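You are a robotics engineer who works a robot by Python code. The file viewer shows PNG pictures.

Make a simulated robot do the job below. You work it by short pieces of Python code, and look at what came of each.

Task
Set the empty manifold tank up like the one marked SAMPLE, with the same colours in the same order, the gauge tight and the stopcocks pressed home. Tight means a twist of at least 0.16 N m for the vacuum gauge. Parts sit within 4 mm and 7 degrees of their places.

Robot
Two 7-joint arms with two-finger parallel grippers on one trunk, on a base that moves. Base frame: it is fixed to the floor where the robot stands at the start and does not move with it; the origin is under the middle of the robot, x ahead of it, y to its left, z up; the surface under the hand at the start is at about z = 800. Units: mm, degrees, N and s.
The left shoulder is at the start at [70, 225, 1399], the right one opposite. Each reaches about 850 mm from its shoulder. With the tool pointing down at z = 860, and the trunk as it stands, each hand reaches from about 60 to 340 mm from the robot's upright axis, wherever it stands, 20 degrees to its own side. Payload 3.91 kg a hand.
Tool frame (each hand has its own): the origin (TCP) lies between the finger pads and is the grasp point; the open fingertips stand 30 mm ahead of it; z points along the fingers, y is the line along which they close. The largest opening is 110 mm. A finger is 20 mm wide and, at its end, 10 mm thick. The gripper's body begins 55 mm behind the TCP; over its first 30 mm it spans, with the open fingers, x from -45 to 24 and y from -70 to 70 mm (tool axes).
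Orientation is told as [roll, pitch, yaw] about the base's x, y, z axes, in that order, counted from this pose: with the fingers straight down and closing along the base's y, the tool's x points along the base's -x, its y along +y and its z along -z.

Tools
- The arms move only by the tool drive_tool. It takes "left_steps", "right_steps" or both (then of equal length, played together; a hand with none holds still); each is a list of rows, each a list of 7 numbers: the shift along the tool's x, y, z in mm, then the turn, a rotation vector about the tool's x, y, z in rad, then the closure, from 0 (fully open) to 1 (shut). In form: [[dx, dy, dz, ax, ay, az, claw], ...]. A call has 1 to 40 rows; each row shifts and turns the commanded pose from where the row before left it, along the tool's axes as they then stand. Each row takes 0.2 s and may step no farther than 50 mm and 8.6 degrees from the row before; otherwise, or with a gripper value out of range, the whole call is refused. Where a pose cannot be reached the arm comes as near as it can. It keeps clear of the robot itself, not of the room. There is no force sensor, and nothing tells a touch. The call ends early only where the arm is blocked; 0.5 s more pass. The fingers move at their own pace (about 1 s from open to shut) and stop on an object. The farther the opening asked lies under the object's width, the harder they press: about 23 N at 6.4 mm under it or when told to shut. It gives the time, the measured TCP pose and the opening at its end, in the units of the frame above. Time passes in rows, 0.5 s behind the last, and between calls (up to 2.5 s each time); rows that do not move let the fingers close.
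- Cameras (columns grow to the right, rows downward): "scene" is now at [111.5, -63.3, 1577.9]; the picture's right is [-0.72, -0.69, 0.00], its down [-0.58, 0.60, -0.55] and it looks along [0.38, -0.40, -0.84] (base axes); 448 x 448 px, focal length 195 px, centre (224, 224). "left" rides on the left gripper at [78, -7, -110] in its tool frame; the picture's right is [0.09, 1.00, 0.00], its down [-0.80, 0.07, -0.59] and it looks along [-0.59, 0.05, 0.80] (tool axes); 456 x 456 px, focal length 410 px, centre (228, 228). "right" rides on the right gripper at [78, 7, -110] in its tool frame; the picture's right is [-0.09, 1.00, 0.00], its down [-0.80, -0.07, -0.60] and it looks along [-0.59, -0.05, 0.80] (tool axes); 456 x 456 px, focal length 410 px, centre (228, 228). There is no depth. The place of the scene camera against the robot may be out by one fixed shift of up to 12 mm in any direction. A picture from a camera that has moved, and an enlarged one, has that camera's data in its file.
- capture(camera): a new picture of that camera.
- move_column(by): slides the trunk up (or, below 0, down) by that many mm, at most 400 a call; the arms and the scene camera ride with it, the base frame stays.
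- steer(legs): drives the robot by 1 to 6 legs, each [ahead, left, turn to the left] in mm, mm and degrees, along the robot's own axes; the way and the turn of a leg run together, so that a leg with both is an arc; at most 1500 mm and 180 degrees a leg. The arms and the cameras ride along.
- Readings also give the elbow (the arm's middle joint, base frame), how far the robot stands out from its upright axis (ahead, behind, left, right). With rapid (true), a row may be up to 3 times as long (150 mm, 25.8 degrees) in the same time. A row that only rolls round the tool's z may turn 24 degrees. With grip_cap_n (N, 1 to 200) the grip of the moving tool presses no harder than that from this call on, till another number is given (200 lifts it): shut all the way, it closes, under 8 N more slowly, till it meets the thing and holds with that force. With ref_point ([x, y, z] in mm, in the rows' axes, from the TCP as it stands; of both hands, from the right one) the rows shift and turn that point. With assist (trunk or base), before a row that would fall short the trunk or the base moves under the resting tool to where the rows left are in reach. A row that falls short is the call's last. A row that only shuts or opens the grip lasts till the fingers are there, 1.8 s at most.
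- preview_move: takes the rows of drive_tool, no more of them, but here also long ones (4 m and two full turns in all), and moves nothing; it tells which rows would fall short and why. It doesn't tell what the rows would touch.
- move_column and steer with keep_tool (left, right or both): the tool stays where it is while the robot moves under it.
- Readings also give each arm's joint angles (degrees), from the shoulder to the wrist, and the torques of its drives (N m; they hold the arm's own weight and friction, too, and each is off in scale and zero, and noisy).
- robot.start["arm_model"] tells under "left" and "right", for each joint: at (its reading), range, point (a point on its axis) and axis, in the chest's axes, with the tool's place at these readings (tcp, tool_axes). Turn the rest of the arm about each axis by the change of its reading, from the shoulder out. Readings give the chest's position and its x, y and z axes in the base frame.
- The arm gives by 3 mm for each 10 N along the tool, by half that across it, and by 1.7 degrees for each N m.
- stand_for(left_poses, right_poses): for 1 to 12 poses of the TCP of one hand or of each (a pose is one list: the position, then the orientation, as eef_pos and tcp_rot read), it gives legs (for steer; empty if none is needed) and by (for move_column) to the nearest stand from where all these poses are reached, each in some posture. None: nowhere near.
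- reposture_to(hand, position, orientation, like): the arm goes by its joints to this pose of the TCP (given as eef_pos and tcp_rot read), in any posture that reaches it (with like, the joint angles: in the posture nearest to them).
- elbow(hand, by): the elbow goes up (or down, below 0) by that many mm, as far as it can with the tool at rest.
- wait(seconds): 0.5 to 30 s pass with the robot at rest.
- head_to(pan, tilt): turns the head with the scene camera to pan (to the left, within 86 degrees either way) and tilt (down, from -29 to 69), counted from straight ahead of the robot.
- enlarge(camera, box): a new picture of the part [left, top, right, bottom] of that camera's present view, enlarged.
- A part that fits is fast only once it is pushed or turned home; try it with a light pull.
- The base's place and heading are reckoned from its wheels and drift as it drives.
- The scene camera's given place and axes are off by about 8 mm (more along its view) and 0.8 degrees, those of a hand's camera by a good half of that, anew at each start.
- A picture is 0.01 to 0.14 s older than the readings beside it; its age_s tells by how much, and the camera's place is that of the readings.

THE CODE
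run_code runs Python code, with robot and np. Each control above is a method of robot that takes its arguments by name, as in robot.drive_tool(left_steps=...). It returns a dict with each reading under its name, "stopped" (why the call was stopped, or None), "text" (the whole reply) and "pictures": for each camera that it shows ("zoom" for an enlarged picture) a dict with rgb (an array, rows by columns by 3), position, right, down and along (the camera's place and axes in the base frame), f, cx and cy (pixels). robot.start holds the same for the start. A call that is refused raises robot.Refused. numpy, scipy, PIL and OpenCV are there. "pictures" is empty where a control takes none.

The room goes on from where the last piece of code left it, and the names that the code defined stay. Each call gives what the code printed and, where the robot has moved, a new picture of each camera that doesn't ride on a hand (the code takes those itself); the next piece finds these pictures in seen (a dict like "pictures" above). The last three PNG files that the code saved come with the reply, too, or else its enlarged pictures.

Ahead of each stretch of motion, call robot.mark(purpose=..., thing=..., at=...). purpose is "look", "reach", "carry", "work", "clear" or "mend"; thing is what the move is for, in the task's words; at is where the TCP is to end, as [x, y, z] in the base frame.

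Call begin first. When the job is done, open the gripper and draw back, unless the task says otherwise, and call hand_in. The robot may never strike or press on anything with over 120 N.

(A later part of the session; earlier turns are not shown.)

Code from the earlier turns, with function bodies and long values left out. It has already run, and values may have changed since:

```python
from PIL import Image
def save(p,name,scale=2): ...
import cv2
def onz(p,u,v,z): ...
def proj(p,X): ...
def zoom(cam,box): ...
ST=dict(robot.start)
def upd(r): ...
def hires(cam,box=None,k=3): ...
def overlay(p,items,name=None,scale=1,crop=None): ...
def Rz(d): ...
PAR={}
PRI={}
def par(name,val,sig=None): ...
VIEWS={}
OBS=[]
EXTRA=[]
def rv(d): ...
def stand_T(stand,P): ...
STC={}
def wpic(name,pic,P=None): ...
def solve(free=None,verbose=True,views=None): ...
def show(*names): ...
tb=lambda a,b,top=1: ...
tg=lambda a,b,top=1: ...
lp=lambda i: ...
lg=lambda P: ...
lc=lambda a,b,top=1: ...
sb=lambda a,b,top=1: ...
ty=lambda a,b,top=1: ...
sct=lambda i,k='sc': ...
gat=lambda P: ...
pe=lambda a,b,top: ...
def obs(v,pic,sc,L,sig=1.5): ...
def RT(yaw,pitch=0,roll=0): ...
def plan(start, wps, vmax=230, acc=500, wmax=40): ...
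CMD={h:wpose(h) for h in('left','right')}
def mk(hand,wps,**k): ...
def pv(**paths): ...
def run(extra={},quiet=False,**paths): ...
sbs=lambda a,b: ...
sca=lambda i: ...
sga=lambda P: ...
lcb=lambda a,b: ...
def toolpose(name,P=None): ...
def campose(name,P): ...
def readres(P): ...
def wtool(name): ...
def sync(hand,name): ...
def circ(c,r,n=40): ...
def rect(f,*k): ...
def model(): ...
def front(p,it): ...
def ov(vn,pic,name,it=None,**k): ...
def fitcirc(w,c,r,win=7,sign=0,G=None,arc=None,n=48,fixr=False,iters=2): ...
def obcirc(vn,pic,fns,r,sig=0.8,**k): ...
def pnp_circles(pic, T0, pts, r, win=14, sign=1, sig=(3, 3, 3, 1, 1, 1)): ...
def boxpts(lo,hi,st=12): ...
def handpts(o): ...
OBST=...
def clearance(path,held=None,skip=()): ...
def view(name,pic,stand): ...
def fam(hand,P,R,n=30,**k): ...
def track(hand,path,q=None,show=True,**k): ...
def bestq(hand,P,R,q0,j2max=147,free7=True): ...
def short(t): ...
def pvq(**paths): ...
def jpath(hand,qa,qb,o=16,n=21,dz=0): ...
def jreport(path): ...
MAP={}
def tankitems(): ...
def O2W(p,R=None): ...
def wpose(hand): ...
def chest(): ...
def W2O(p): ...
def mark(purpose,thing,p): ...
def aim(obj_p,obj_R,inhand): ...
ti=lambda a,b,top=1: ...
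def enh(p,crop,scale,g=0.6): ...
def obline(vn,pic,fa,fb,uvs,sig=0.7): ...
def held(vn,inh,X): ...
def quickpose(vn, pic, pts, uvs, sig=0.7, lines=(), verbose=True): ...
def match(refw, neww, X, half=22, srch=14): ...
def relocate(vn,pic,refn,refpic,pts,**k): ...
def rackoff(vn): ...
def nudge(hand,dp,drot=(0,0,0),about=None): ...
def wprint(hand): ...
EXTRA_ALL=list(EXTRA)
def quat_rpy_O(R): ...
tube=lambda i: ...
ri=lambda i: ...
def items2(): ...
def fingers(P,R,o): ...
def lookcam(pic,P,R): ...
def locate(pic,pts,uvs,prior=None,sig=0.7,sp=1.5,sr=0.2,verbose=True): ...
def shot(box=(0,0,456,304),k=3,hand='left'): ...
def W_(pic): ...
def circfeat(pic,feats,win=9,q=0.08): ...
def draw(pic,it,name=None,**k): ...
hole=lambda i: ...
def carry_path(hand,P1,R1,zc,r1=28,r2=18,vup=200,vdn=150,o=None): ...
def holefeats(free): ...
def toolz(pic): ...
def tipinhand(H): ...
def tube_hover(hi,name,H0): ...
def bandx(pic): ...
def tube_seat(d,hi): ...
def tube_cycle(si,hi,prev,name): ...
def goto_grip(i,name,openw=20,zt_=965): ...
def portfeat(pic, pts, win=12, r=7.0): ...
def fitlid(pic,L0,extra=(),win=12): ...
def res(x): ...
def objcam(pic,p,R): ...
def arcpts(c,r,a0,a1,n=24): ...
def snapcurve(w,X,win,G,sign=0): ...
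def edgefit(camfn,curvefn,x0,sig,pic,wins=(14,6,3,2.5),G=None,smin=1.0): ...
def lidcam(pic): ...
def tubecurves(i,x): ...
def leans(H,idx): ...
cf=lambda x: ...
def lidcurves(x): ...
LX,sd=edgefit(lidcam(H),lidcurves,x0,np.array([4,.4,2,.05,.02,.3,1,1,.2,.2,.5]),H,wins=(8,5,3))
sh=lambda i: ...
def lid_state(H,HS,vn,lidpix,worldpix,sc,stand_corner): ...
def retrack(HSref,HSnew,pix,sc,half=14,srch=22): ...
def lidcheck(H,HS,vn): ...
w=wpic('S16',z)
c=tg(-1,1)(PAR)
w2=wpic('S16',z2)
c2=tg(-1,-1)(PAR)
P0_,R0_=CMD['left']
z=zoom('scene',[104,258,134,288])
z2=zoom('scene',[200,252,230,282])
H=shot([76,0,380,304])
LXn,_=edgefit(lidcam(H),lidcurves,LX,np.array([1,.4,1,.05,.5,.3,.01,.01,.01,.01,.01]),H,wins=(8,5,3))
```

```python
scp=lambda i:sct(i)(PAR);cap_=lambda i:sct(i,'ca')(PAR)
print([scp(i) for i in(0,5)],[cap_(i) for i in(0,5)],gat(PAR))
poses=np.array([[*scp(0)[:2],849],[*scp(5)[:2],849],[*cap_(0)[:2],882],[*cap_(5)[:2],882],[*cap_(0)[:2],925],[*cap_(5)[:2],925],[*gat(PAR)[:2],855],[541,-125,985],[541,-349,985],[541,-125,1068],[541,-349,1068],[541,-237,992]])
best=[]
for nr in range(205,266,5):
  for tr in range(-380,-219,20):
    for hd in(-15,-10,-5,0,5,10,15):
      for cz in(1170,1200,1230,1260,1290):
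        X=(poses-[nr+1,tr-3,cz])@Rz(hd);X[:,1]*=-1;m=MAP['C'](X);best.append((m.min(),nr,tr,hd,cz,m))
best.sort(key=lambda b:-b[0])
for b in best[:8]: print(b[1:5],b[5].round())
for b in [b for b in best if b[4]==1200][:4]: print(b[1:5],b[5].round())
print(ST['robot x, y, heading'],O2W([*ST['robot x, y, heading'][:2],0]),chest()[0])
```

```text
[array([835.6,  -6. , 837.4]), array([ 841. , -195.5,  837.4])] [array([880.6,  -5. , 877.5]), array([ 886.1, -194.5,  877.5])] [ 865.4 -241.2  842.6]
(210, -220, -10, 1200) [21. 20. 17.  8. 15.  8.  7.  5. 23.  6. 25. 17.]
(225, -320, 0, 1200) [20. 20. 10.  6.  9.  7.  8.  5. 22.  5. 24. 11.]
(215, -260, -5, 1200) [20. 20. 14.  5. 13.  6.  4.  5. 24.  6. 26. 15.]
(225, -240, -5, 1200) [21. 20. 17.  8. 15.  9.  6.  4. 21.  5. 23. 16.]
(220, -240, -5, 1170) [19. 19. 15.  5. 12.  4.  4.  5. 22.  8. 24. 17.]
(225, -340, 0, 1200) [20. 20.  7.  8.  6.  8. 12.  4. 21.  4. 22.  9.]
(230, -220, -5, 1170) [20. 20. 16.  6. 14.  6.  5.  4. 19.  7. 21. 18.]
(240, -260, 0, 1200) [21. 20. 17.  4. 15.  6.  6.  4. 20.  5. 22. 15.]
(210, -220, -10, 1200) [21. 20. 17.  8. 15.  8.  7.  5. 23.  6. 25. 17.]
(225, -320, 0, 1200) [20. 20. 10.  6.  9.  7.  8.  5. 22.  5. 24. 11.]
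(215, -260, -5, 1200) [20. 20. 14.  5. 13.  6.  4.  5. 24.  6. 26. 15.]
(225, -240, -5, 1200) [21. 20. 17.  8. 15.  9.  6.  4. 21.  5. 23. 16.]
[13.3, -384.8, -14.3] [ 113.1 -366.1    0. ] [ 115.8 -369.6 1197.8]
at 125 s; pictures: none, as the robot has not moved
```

```python
P,R=CMD['left'];P=P+[0,0,3]
p=[(P,R,74)]+plan((P,R,74),[dict(p=P+[0,0,30],v=120,r=8),dict(p=P+[15,0,70],R=RT(140),o=64)],wmax=42)
t=pv(left=p);assert 'every row' in t
mark('clear','lid',p[-1][0]);r=run(left=p);assert not r['stopped']
mark('reach','vacuum gauge',np.r_[gat(PAR)[:2],855])
r=upd(robot.steer(legs=[[115,55,0]]));print(r['stopped'],ST['robot x, y, heading'],O2W([*ST['robot x, y, heading'][:2],0]),ST['time']);wprint('left');wprint('right')
STC['4']=np.array([*ST['robot x, y, heading'][:2],0]);Rs,ts=stand_T('3',PAR);dd=Rs@STC['4']+ts-STC['4']
par('st_4',[dd[0],dd[1],PAR['st_3'][2]],[3,3,0.3]);STAND='4'
HS17=hires('scene',[112,180,336,404],4);view('S17',HS17,'4')
PAR['lid']=np.array([541.4,-237.2,0.34]);PAR['lidd'][2:5]=np.array([935.8,945.8,947.9])-PAR['zt'][0]
def trayitems(): return [(circ(scp(i),7),(255,0,0)) for i in range(6)]+[(circ(cap_(i),10),(255,0,0)) for i in range(6)]+[(circ(gat(PAR),20),(255,0,0))]
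def liditems(): return [(circ(lp(i)(PAR),7),(255,0,0)) for i in range(6)]+[(circ(lg(PAR),11),(255,0,0)),(rect(lc),(0,0,255)),(rect(tb),(0,255,0)),(rect(sb),(0,255,0))]
ov('S17',HS17,'a.png',trayitems()+liditems(),scale=1.4)
```

```text
11 rows: every row is in reach
left [ 558.1 -236.5 1012.2] [  0.   -0.1 139.9] open 64.7 q [124.7, 32.4, -117.2, 110.5, -73.1, 24.5, -55.8] tq [15.42, -0.43, 7.3, -3.29, -0.01, -0.09, -0.01]
   off from aim [ 1.1 -1.7 -0.5] [0.06, 0.08, -0.08] t 128.1
None [137.5, -359.0, -14.2] [ 226.6 -309.6    0. ] 130.1
left [ 670.  -177.4 1012.3] [  0.   -0.3 139.8] open 64.7 q [124.8, 32.4, -117.1, 110.5, -73.2, 24.6, -55.8] tq [16.19, -0.32, 7.7, -3.39, -0.03, -0.12, 0.03]
right [ 577.  -709.2 1044.4] [-0.2  0.2  0.4] open 39.6 q [7.0, 126.7, -6.2, 124.0, -69.5, 30.6, 125.2] tq [4.47, 13.44, 4.8, -2.52, -0.07, -0.1, -0.01]
at 130 s; pictures: scene, a.png
```

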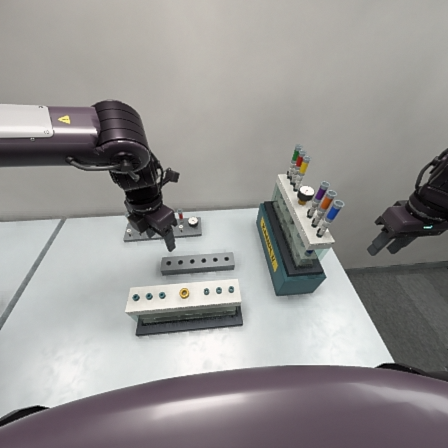

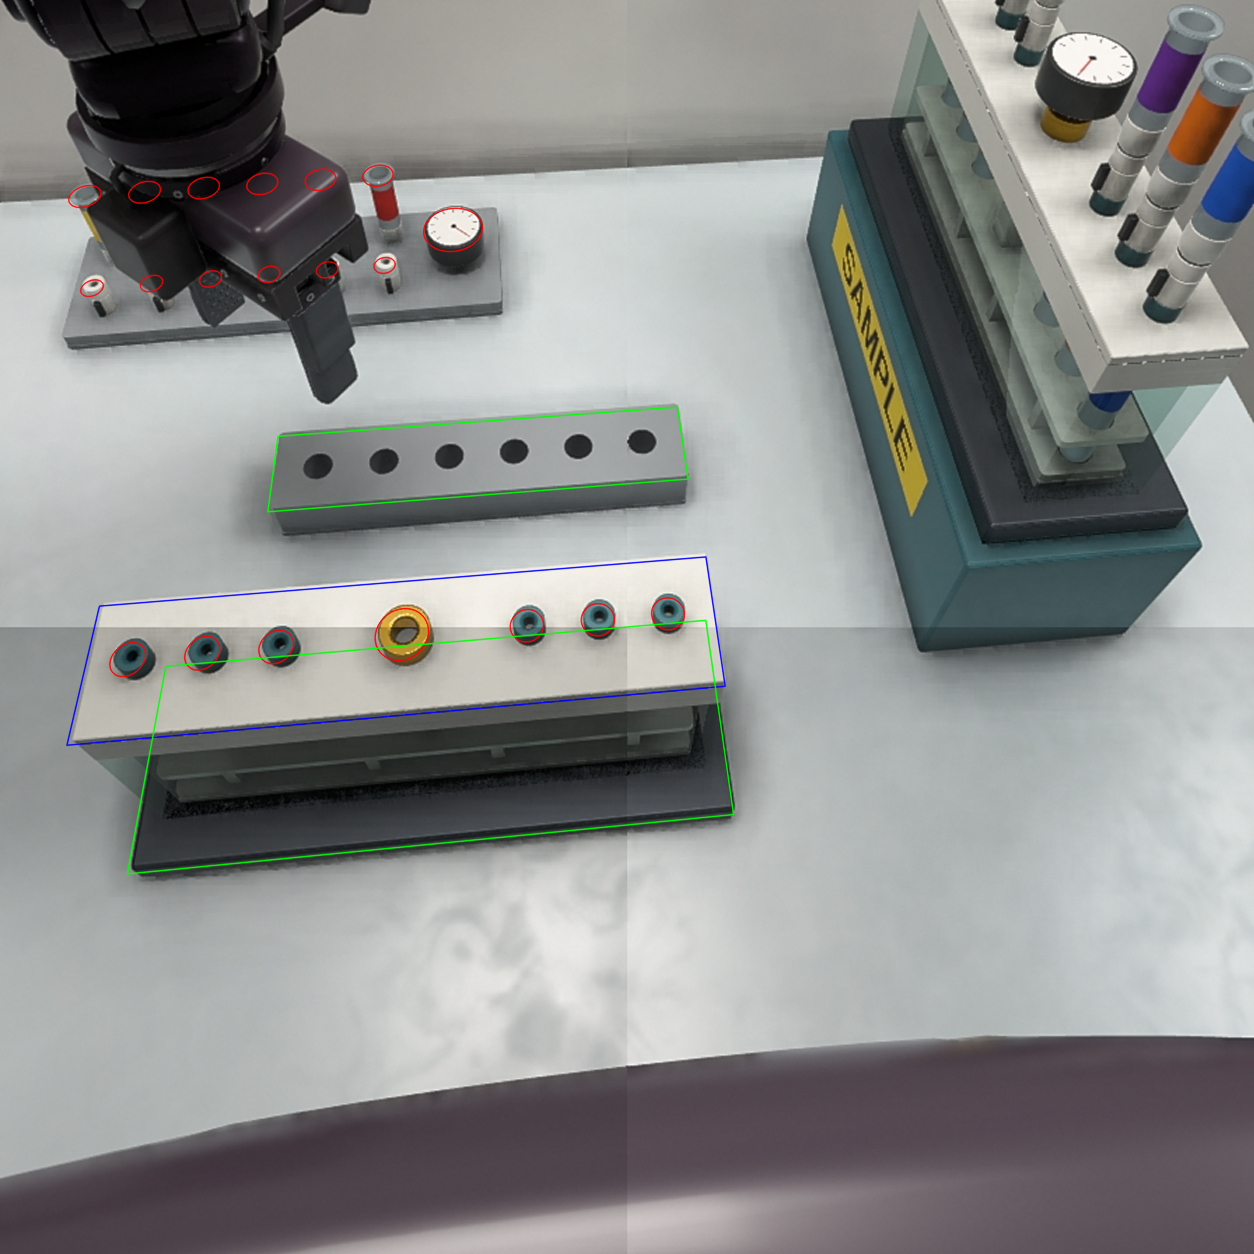

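```python
H=shot();draw(H,liditems()+[(circ(sh(i)(PAR),8.5),(255,0,0)) for i in range(6)],'a.png');H_B0=H
zs=hires('scene',[288,172,348,247],6);zt_=zoom('scene',[170,205,210,245]);zs2=zoom('scene',[290,178,325,213]);zs3=zoom('scene',[305,200,347,242])
Image.fromarray(cv2.resize(np.hstack([zs2['rgb'],zs3['rgb']]),None,fx=1.7,fy=1.7,interpolation=cv2.INTER_CUBIC)).save('b.png');save(zt_,'c.png',2)
```

```text
at 130 s; pictures: a.png, b.png, c.png
```

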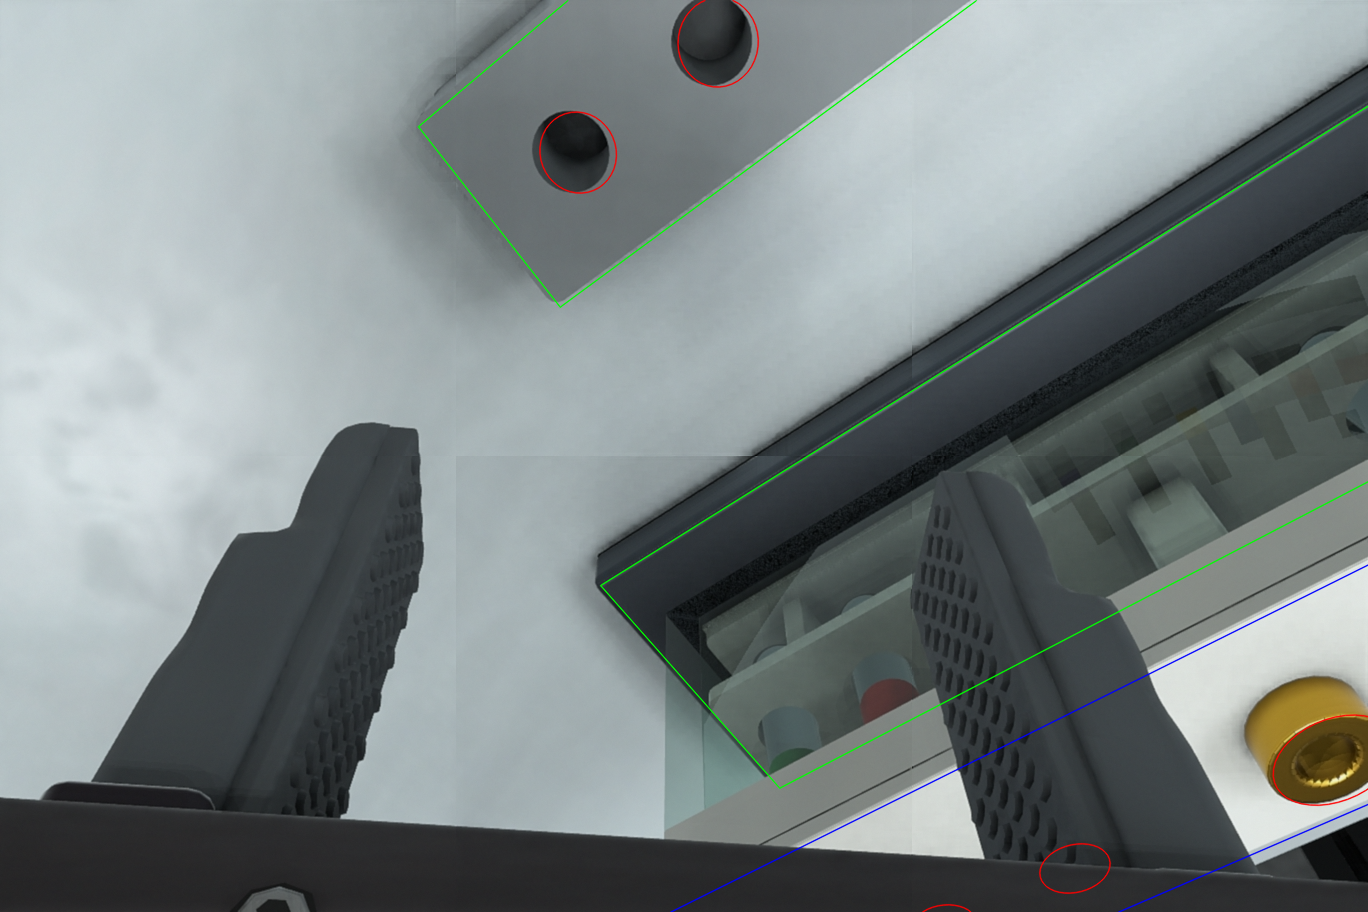

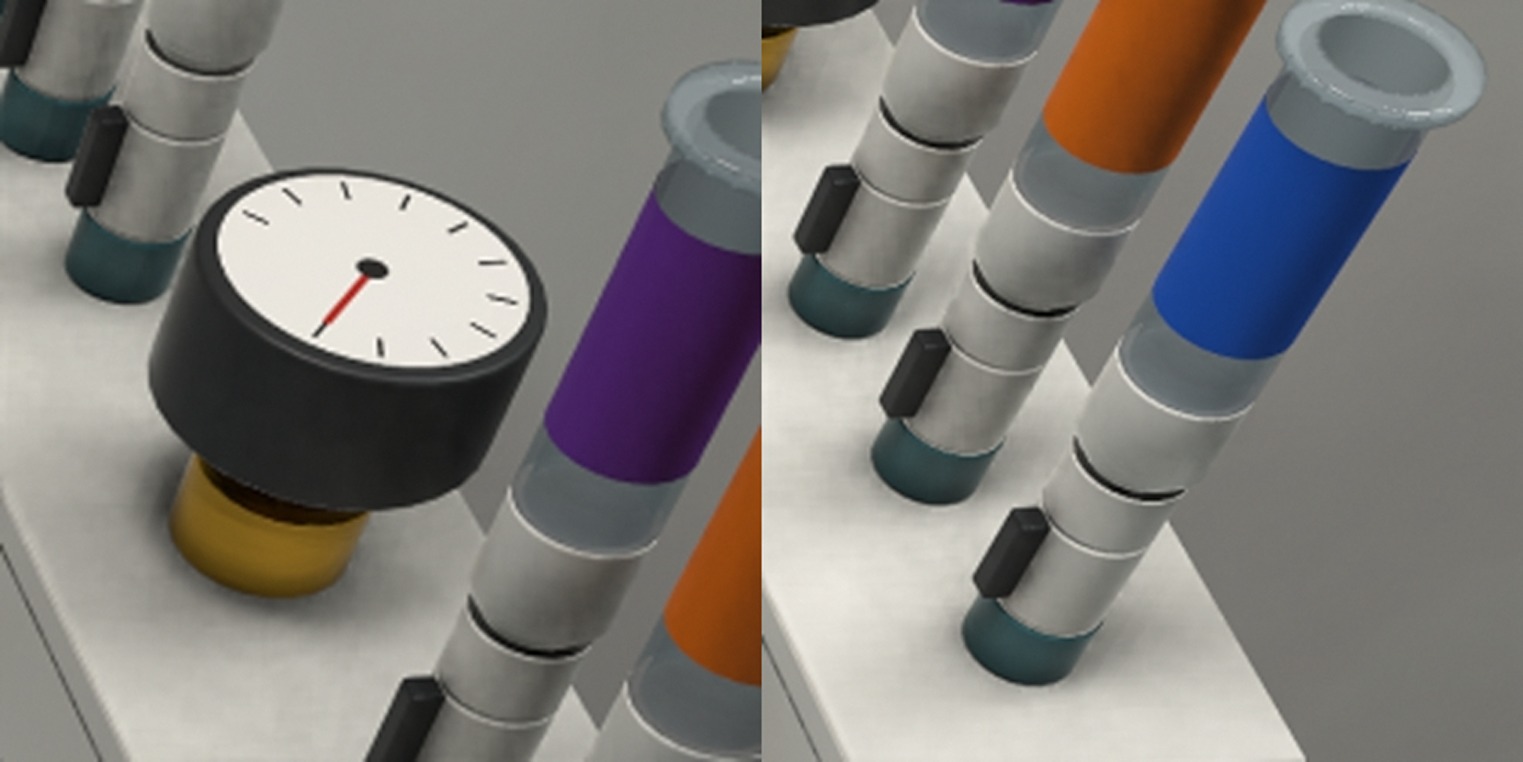

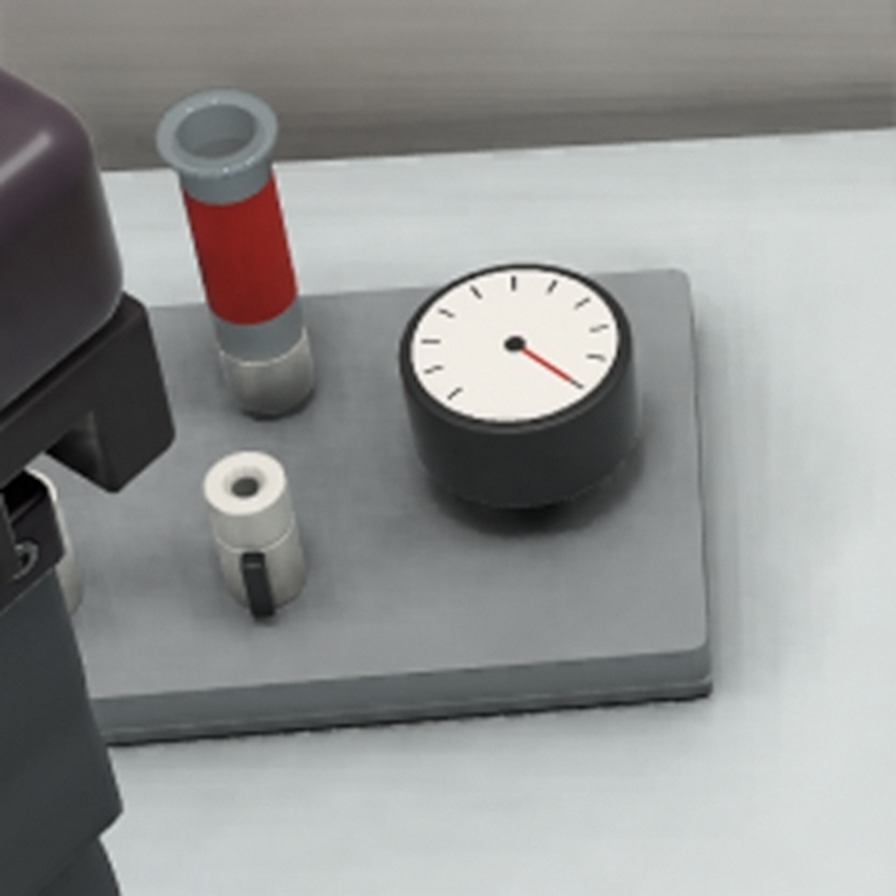

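```python
view('L6',H_B0,'4')
obcirc('L6',H_B0,[sh(0),sh(1)],8.5,sign=1,win=12)
obs('L6',H_B0,1,[(tb(1,1,0),(599,555)),(tb(1,1),(594,583)),(tg(1,1,0),(666,613)),(tg(1,1),(665,839)),(lg,(1323,760))],2)
obs('S17',HS17,1.4,[(lp(5-i),uv) for i,uv in enumerate([(130,656),(205,650),(279,644),(529,622),(598,616),(668,610)])]+[(lg,(405,631)),(lc(1,1),(102,603)),(lc(1,-1),(707,555)),(lc(-1,-1),(725,683)),(lc(-1,1),(71,741)),(tb(-1,1),(131,867)),(tb(-1,-1),(735,808)),(pe(0,0,0),(921,652)),(ty(0,0,0),(70,349)),(ty(0,1,0),(501,314)),(gat,(454,226)),(sct(5),(385,262)),(sct(0),(93,285)),(sct(5,'ca'),(379,173))]+[(sh(i),uv) for i,uv in enumerate([(318,466),(384,461),(449,456),(514,451),(578,446),(641,441)])],1.5)
def rr6(P):
    p,R=toolpose('L6',P);v=VIEWS['L6'];return np.r_[(p-v['Pr'])/0.9,np.degrees(cv2.Rodrigues(R@v['Rr'].T)[0].ravel())/0.15]
PRI['v_L6']=(np.zeros(6),np.array([1.5]*3+[.15]*3));PRI['lid']=(PAR['lid'].copy(),np.array([.5,.6,.15]))
EXTRA[:]=[rr6];solve(free=['st_4','v_S17','v_L6','lid'],views=['S17','L6']);EXTRA[:]=EXTRA_ALL;show('st_4','v_S17','v_L6','lid')
CMD['left']=(wtool('L6')[0],wpose('left')[1]);print(CMD['left'][0],wpose('left')[0])
gp=gat(PAR);RG=RT(300);hov=np.r_[gp[:2],925]
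p=mk('left',[dict(p=[800,-225,990],R=RT(250),r=60),dict(p=hov,R=RG,o=52)],wmax=42)
clearance(p)
rest=plan((hov,RG,52),[dict(p=np.r_[gp[:2],853]),dict(p=np.r_[gp[:2],900]),dict(p=[620,-237,1030],r=60),dict(p=[541,-237,1030],r=10),dict(p=[541,-237,990])])
t=pv(left=p+rest);assert 'every row' in t
r=run(left=p)
H=shot();draw(H,trayitems(),'a.png');H_g0=H
```

```text
L6 [([-0.0, 0.8], np.float64(8.54), 0.01), ([0.0, 0.4], np.float64(8.54), 0.01)]
rms 0.73 outliers [('L6', '(665, 839)', [-0.6, -4.4])]
st_4 [0.58, 1.48, -0.34] +- [0.74, 1.04, 0.1]
v_S17 [0.31, 0.81, 1.03, 0.09, 0.17, -0.01] +- [0.89, 0.97, 0.71, 0.09, 0.08, 0.1]
v_L6 [0.67, -0.5, -0.24, 0.11, 0.05, -0.02] +- [0.71, 0.7, 0.47, 0.1, 0.1, 0.09]
lid [541.01, -236.94, 0.28] +- [0.32, 0.3, 0.1]
[ 669.  -178.2 1012.6] [ 669.4 -177.9 1012.3]
{'ped': 196, 'samp': 198, 'samp2': 209, 'samp3': 224, 'tank': 88, 'lid': 224, 'tubes': 67, 'tray': 17}
40 rows: every row is in reach
left [ 864.6 -241.1  926.3] [ -0.2   0.  -59.9] open 52.9 q [98.1, -6.8, -126.1, 32.5, -75.3, 35.4, 71.2] tq [23.11, 0.07, 2.74, -4.95, -0.02, 0.09, -0.02]
   off from aim [-0.9  0.2  1.3] [-0.1, 0.17, 0.06] t 136.1
at 136 s; pictures: scene, a.png
```

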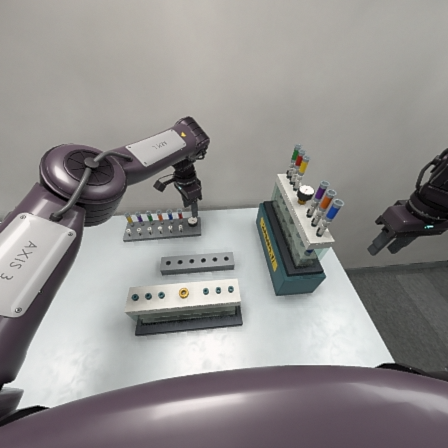

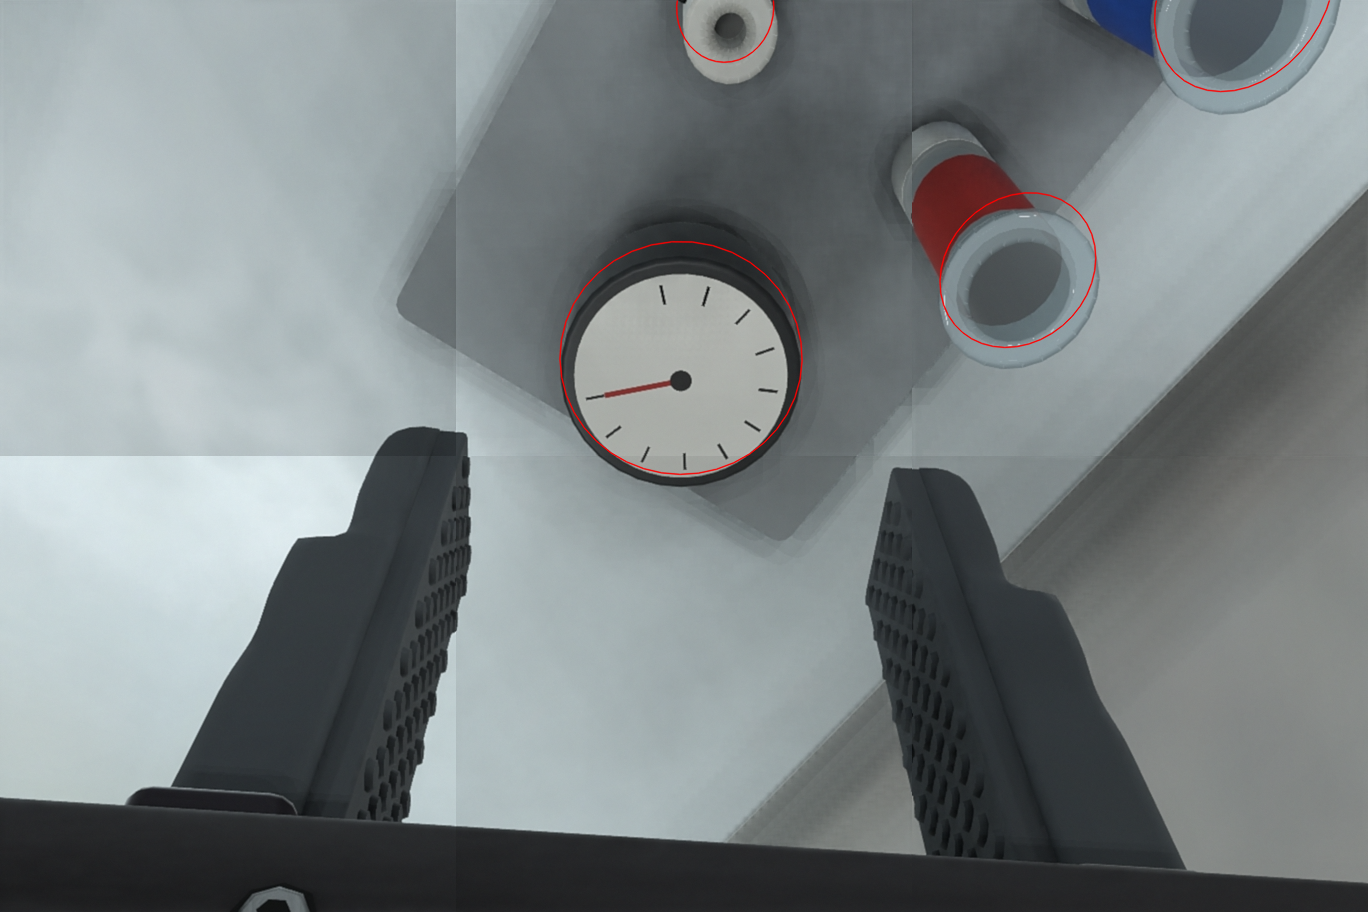

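```python
def dep(fn,key):
    P=dict(PAR);P[key]=PAR[key]+1.0;return not np.allclose(fn(P),fn(PAR))
OBS[:]=[o for o in OBS if not(dep(o[1],'lidd') and o[0] not in('S17','L6'))]
view('L7',H_g0,'4');PRI['v_L7']=(np.zeros(6),np.array([1.5]*3+[.15]*3))
w=W_(H_g0)
print(fitcirc(w,onz(w,681,377,843),17.7,6,iters=3),fitcirc(w,onz(w,1019,287,877.5),10,6,iters=3))
c,_,_=fitcirc(w,onz(w,681,377,843),17.7,6,iters=3)
obs('L7',H_g0,1,[(gat,proj(w,c)[0].round(1).tolist()),(sct(5),(730,30)),(sct(5,'ca'),(1019,287)),(ty(0,1),(393,310)),(ty(1,1),(786,546))],1.5)
HS18=hires('scene',[118,195,208,245],10);view('S18',HS18,'4');save(HS18,'a.png',1.5)
```

```text
(array([ 866.9, -243.4,  843. ]), np.float64(17.73529074450829), 0.008862925486250006) (array([ 888.2, -196.2,  877.5]), np.float64(10.31480101618382), 0.03357821598293942)
at 136 s; pictures: none, as the robot has not moved
```

```python
HS18=hires('scene',[118,195,208,245],10);save(HS18,'t.png',1.2);print(HS18['rgb'].shape)
```

```text
(896, 1344, 3)
at 136 s; pictures: t.png
```

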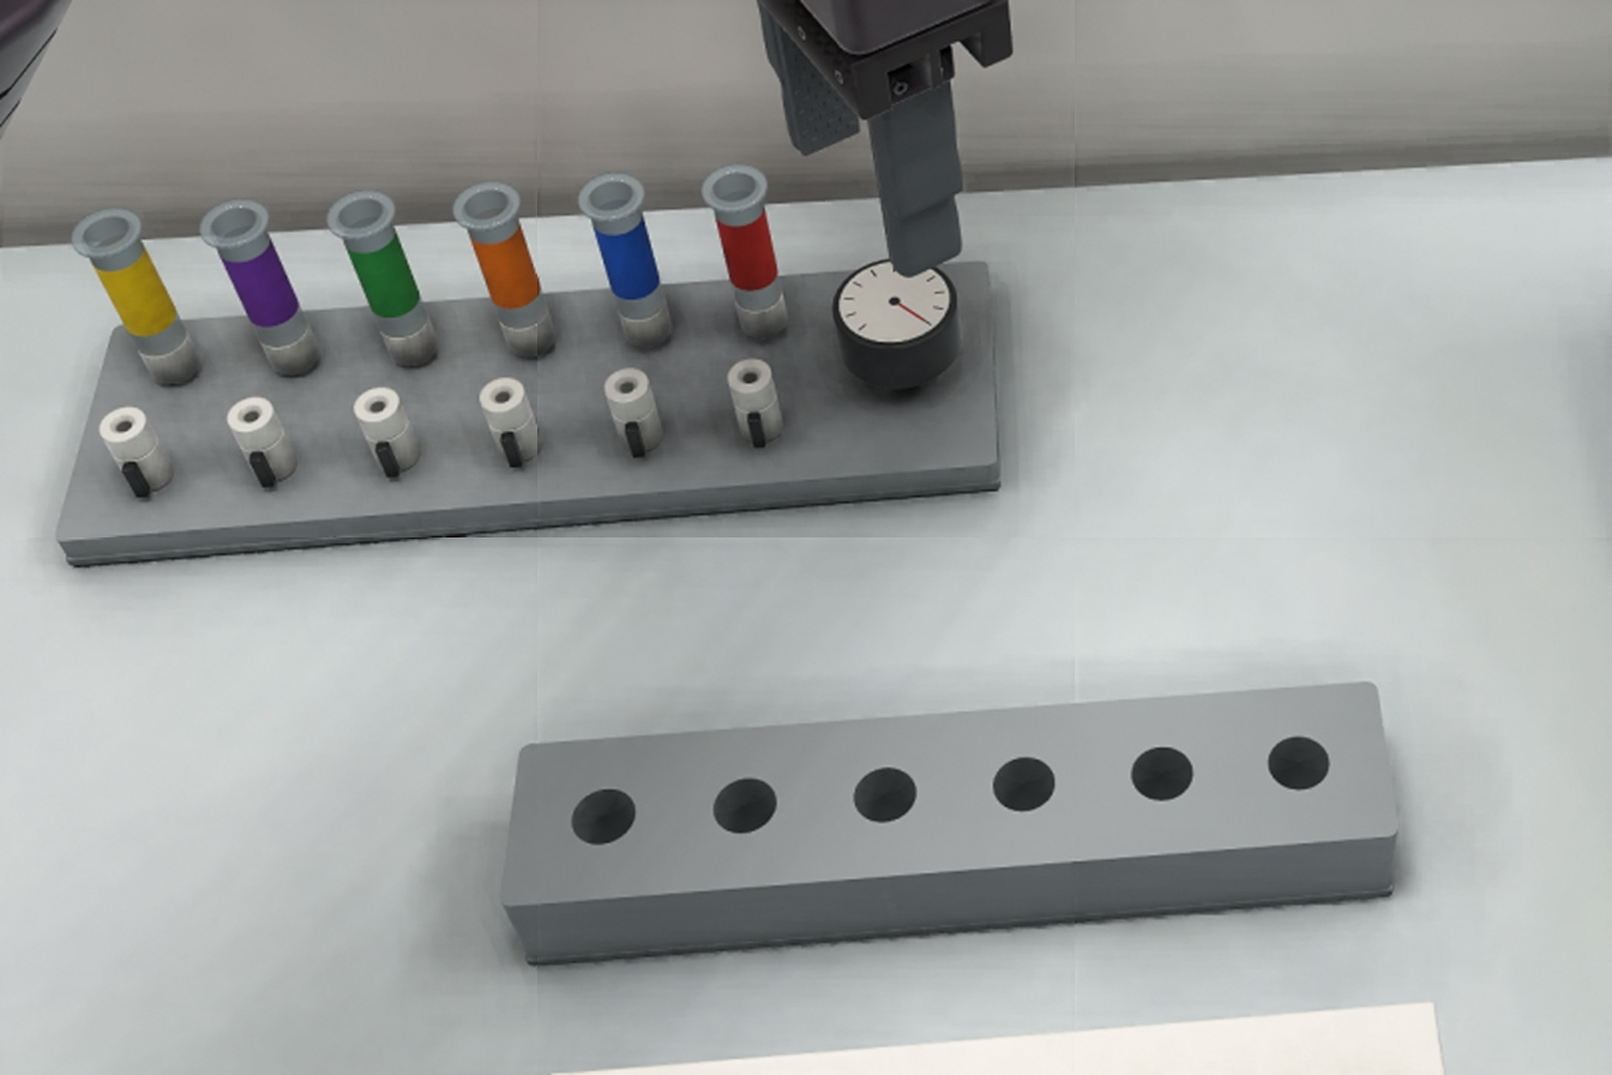

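```python
obs('S18',HS18,1.2,[(sct(i),uv) for i,uv in enumerate([(123,425),(251,415),(377,405),(502,396),(626,386),(749,377)])]+[(sct(i,'ca'),uv) for i,uv in enumerate([(106,232),(235,223),(361,214),(486,205),(611,196),(734,187)])]+[(gat,(894,301)),(ty(0,0,0),(70,567)),(ty(0,1,0),(1001,490)),(ty(0,0),(56,542)),(ty(0,1),(999,463)),(ty(1,1),(990,261)),(lc(1,-1),(1433,1003)),(sb(1,1),(519,745)),(sb(1,-1),(1377,681))]+[(sh(i),uv) for i,uv in enumerate([(603,816),(745,805),(885,795),(1024,784),(1162,773),(1298,763)])],1.8)
def rrs(*names):
    def f(P):
        o=[]
        for n in names:
            p,R=toolpose(n,P);v=VIEWS[n];o+=[(p-v['Pr'])/0.9,np.degrees(cv2.Rodrigues(R@v['Rr'].T)[0].ravel())/0.15]
        return np.concatenate(o)
    return f
EXTRA[:]=[rrs('L6','L7')];solve(free=['st_4','v_S17','v_S18','v_L6','v_L7','tray','trayd','sc','ca','ga','v_S5','v_S3','v_L2']);EXTRA[:]=EXTRA_ALL
show('st_4','v_L7','tray','trayd','sc','ca','ga');print(wtool('L7')[0],wpose('left')[0],gat(PAR),scp(5),cap_(5))
H_g0['w']=wtool('L7');w=W_(H_g0);print(fitcirc(w,gat(PAR),17.7,6,iters=3),fitcirc(w,gat(PAR)-[0,0,0.7],20,6,1,arc=(-120,0),iters=3))
draw(H_g0,trayitems(),'a.png')
```

```text
rms 0.6 outliers [('S2', '(725, 279)', [3.4, 0.2]), ('L6', '(665, 839)', [-0.8, -4.4])]
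st_4 [-0.05, 1.79, -0.29] +- [0.53, 0.8, 0.08]
v_L7 [-0.33, 0.91, 0.2, 0.12, 0.08, -0.07] +- [0.57, 0.63, 0.73, 0.11, 0.11, 0.1]
tray [812.75, 17.32, 1.64] +- [0.41, 0.33, 0.09]
trayd [288.53, 12.76, 90.06] +- [0.4, 0.53, 0.46]
sc [22.79, -24.02, 37.93, 38.09] +- [0.36, 0.41, 0.08, 0.51]
ca [66.62, -24.48, 37.8, 78.55] +- [0.59, 0.47, 0.09, 0.64]
ga [44.85, -259.87, 44.22] +- [0.44, 0.42, 0.76]
[ 863.1 -239.6  924.7] [ 863.8 -240.4  926.3] [ 865.  -241.2  843.3] [ 841.7 -195.6  837.2] [ 885.5 -194.1  877.7]
(array([ 865.1, -241.2,  843.3]), np.float64(17.55650281228961), 0.008918417655040756) (array([ 865. , -241.2,  842.6]), np.float64(19.786740063630415), 0.02526585294194561)
at 136 s; pictures: a.png
```

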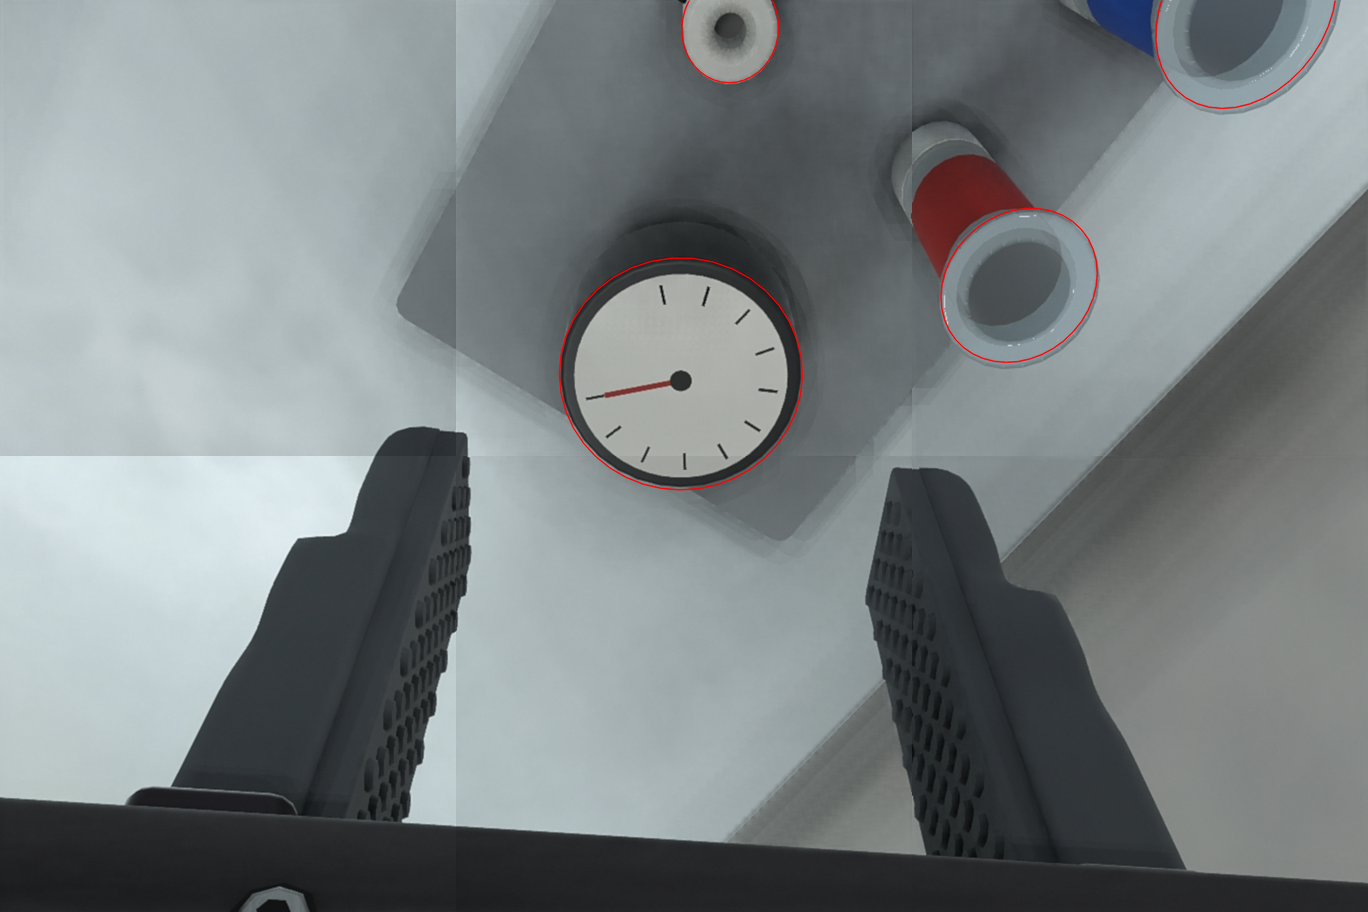

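```python
CMD['left']=(wtool('L7')[0],RG)
g=np.r_[gat(PAR)[:2],853.5]
p=mk('left',[dict(p=g+[0,0,35],o=50,r=10),dict(p=g,o=49,v=100)]);p+=[(g,RG,0)]
r=run(left=p)
H=shot();H_g1=H
tz=toolz(H);c,rr,q=fitcirc(tz,[0,0,-10],17.55,16,-1,arc=(-75,75),iters=3);print('dial in hand',c,rr,q)
overlay(tz,[(circ(c,rr),(255,0,0))],'a.png')
```

```text
left [ 868.9 -242.1  856.4] [  0.    0.1 -60. ] open 38.6 q [88.5, -11.8, -133.5, 22.3, -68.6, 38.5, 71.9] tq [22.84, -0.24, 1.62, -4.91, -0.07, -0.06, -0.06]
   off from aim [ 3.9 -1.   2.9] [0.09, 0.05, 0.01] t 138.8
dial in hand [  2.3  -0.4 -10. ] 17.362929675512465 0.02678867531664686
at 139 s; pictures: scene, a.png
```

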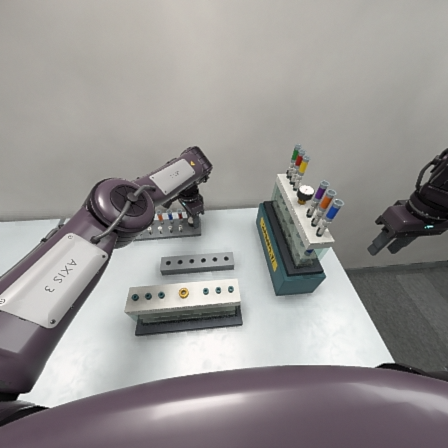

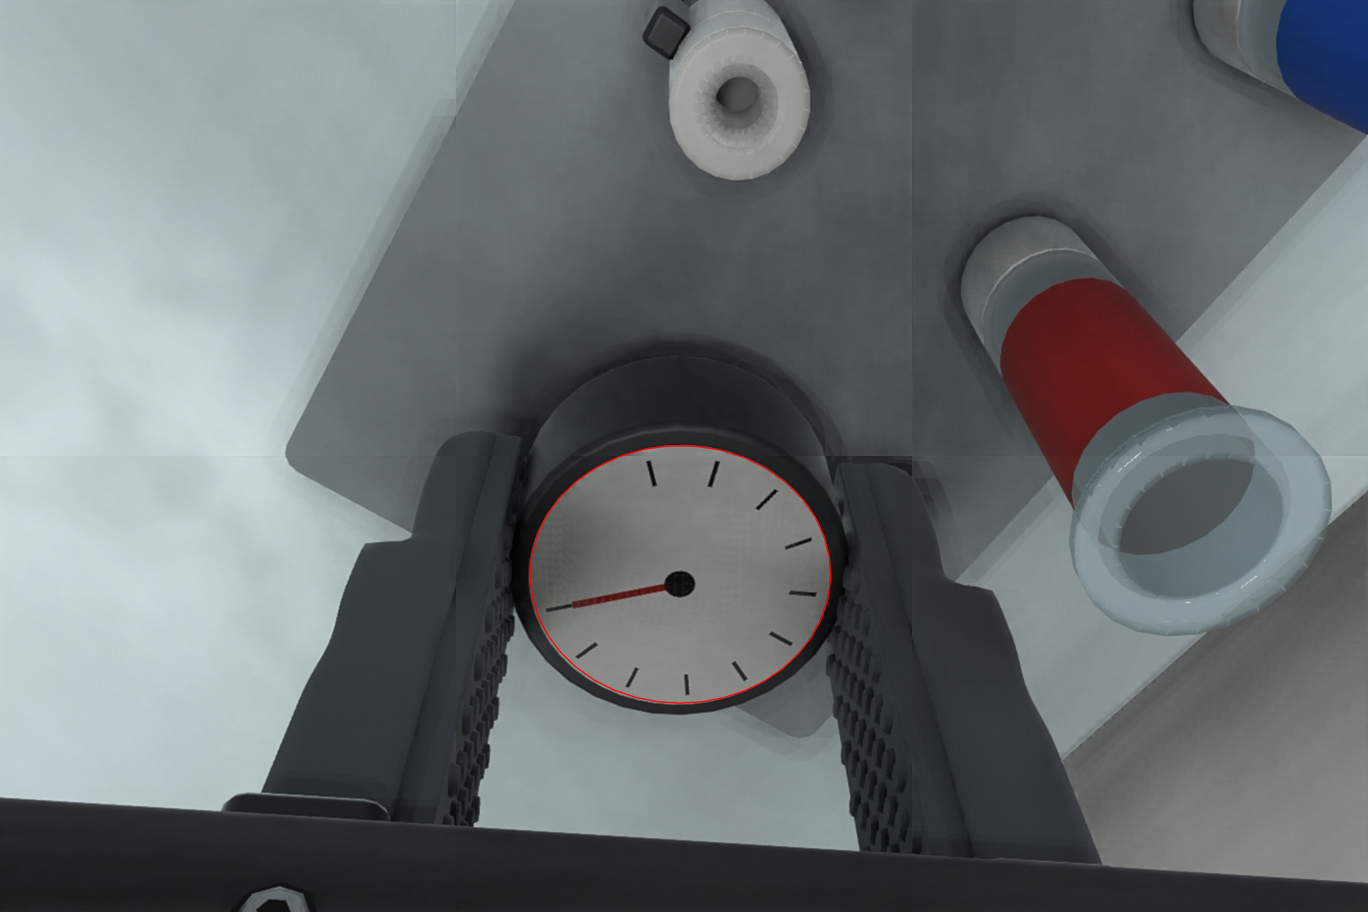

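```python
F_=np.diag([1,-1,-1.])
def dialfit(H,x0,sig=(3,1,2,.3,.3,.1)):
    cam=lambda x:objcam(H,x[:3],rv([x[3],x[4],0])@F_)
    x,sd=edgefit(cam,lambda x:[(arcpts([0,0,0],x[5],0,355,60),1)],np.array(x0,float),np.array(sig),H,wins=(10,5,3));return x,sd,cam
GX,sd,cam=dialfit(H,[1.5,0.4,11.3,0,0,17.55],(3,1,2,.3,.3,.03));print(GX.round(2).tolist(),sd.round(2).tolist())
locate(H,[scp(5),cap_(5),gat(PAR),ty(0,1)(PAR)],[(739,103),(1201,520),(680,581),(281,460)],sig=3);print(H['w'][0],H['w'][1].T@(gat(PAR)-H['w'][0]))
gin=GX[:3];bs=lg(PAR)
P1=bs+[0,0,47.5]-RG@gin;print(P1)
P,R=CMD['left']
p=mk('left',[dict(p=P+[0,0,55],r=28,v=120),dict(p=[660,P1[1],1030],r=60),dict(p=[P1[0],P1[1],1030],r=14),dict(p=P1,v=70)])
OBST['tank']=([512,-371,790],[571,-104,949]);OBST['tubes']=([666,-380,790],[717,-139,834]);OBST.pop('lid',None)
clearance(p[2:],boxpts([-20,-20,10],[20,20,55],8))
tw=[(P1-[0,0,12],RT(300-20*k),0) for k in range(15)]
t=pv(left=p+tw);assert 'every row' in t
mark('carry','vacuum gauge',P1-[0,0,16]);r=run(left=p)
H=shot();H_g2=H;draw(H,liditems(),'a.png');z=zoom('scene',[160,255,210,305]);save(z,'b.png',2)
```

```text
edge px [0.12]
[1.68, 0.43, 10.84, 1.0, -0.15, 17.55] [0.2, 0.04, 0.34, 0.4, 0.34, 0.03]
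locate n 4 vs reading [-2.77, 0.08, -1.33, 0.07, -0.07, -0.07] max px 8.7
[ 866.1 -242.   855.1] [ 1.3 -0.5 11.7]
[ 541.5 -238.6 1006.2]
{'ped': 191, 'samp': 194, 'samp2': 209, 'samp3': 224, 'tank': 2, 'tubes': 78, 'tray': 0}
28 rows: every row is in reach
left [ 544.5 -239.9 1008.3] [  0.    0.1 -59.8] open 38.6 q [125.7, 28.0, -106.8, 131.9, -69.3, 23.6, 133.3] tq [12.03, -0.04, 6.27, -3.51, -0.07, 0.0, -0.02]
   off from aim [ 3.  -1.3  2.1] [0.09, 0.05, 0.21] t 142.5
at 142 s; pictures: scene, a.png, b.png
```

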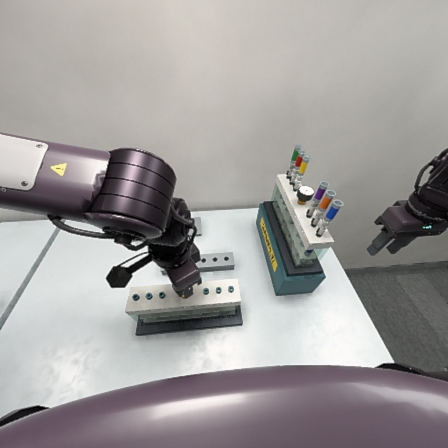

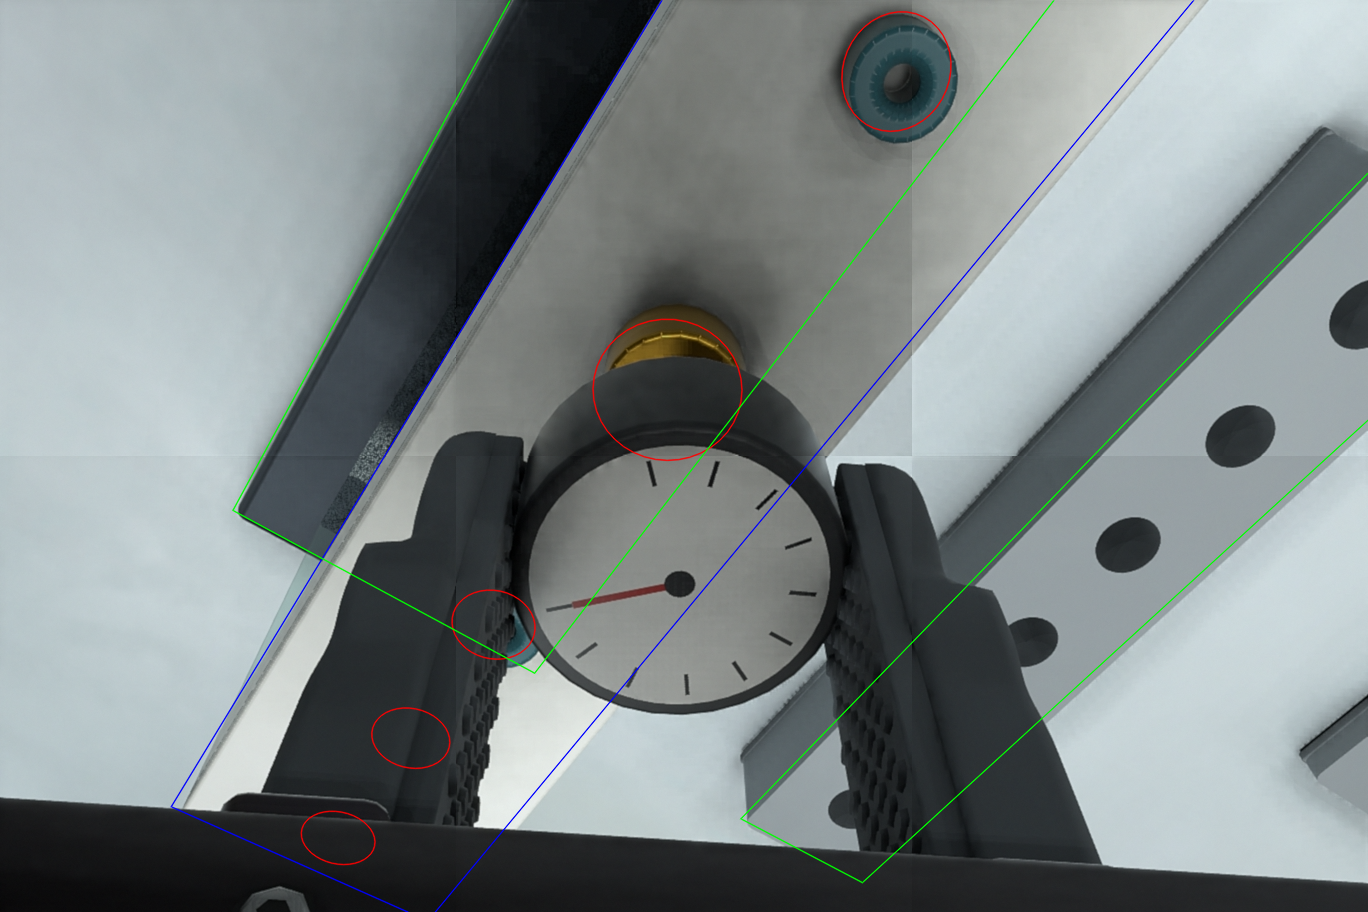

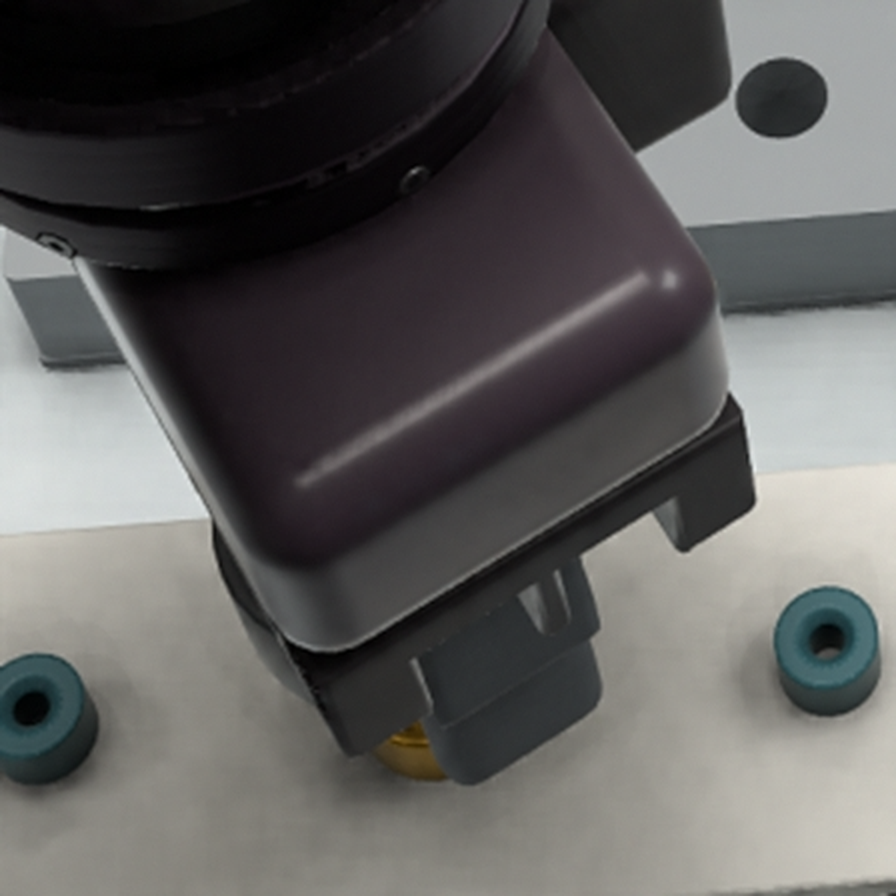

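```python
import inspect
print(H.keys(), H['rgb'].shape)
draw(H,liditems(),'a.png')
save(H,'b.png',1)
```

```text
dict_keys(['position', 'right', 'down', 'along', 'f', 'cx', 'cy', 'age_s', 'rgb', 'cam', 'tcp', 'w0', 'w']) (912, 1368, 3)
at 142 s; pictures: a.png, b.png
```

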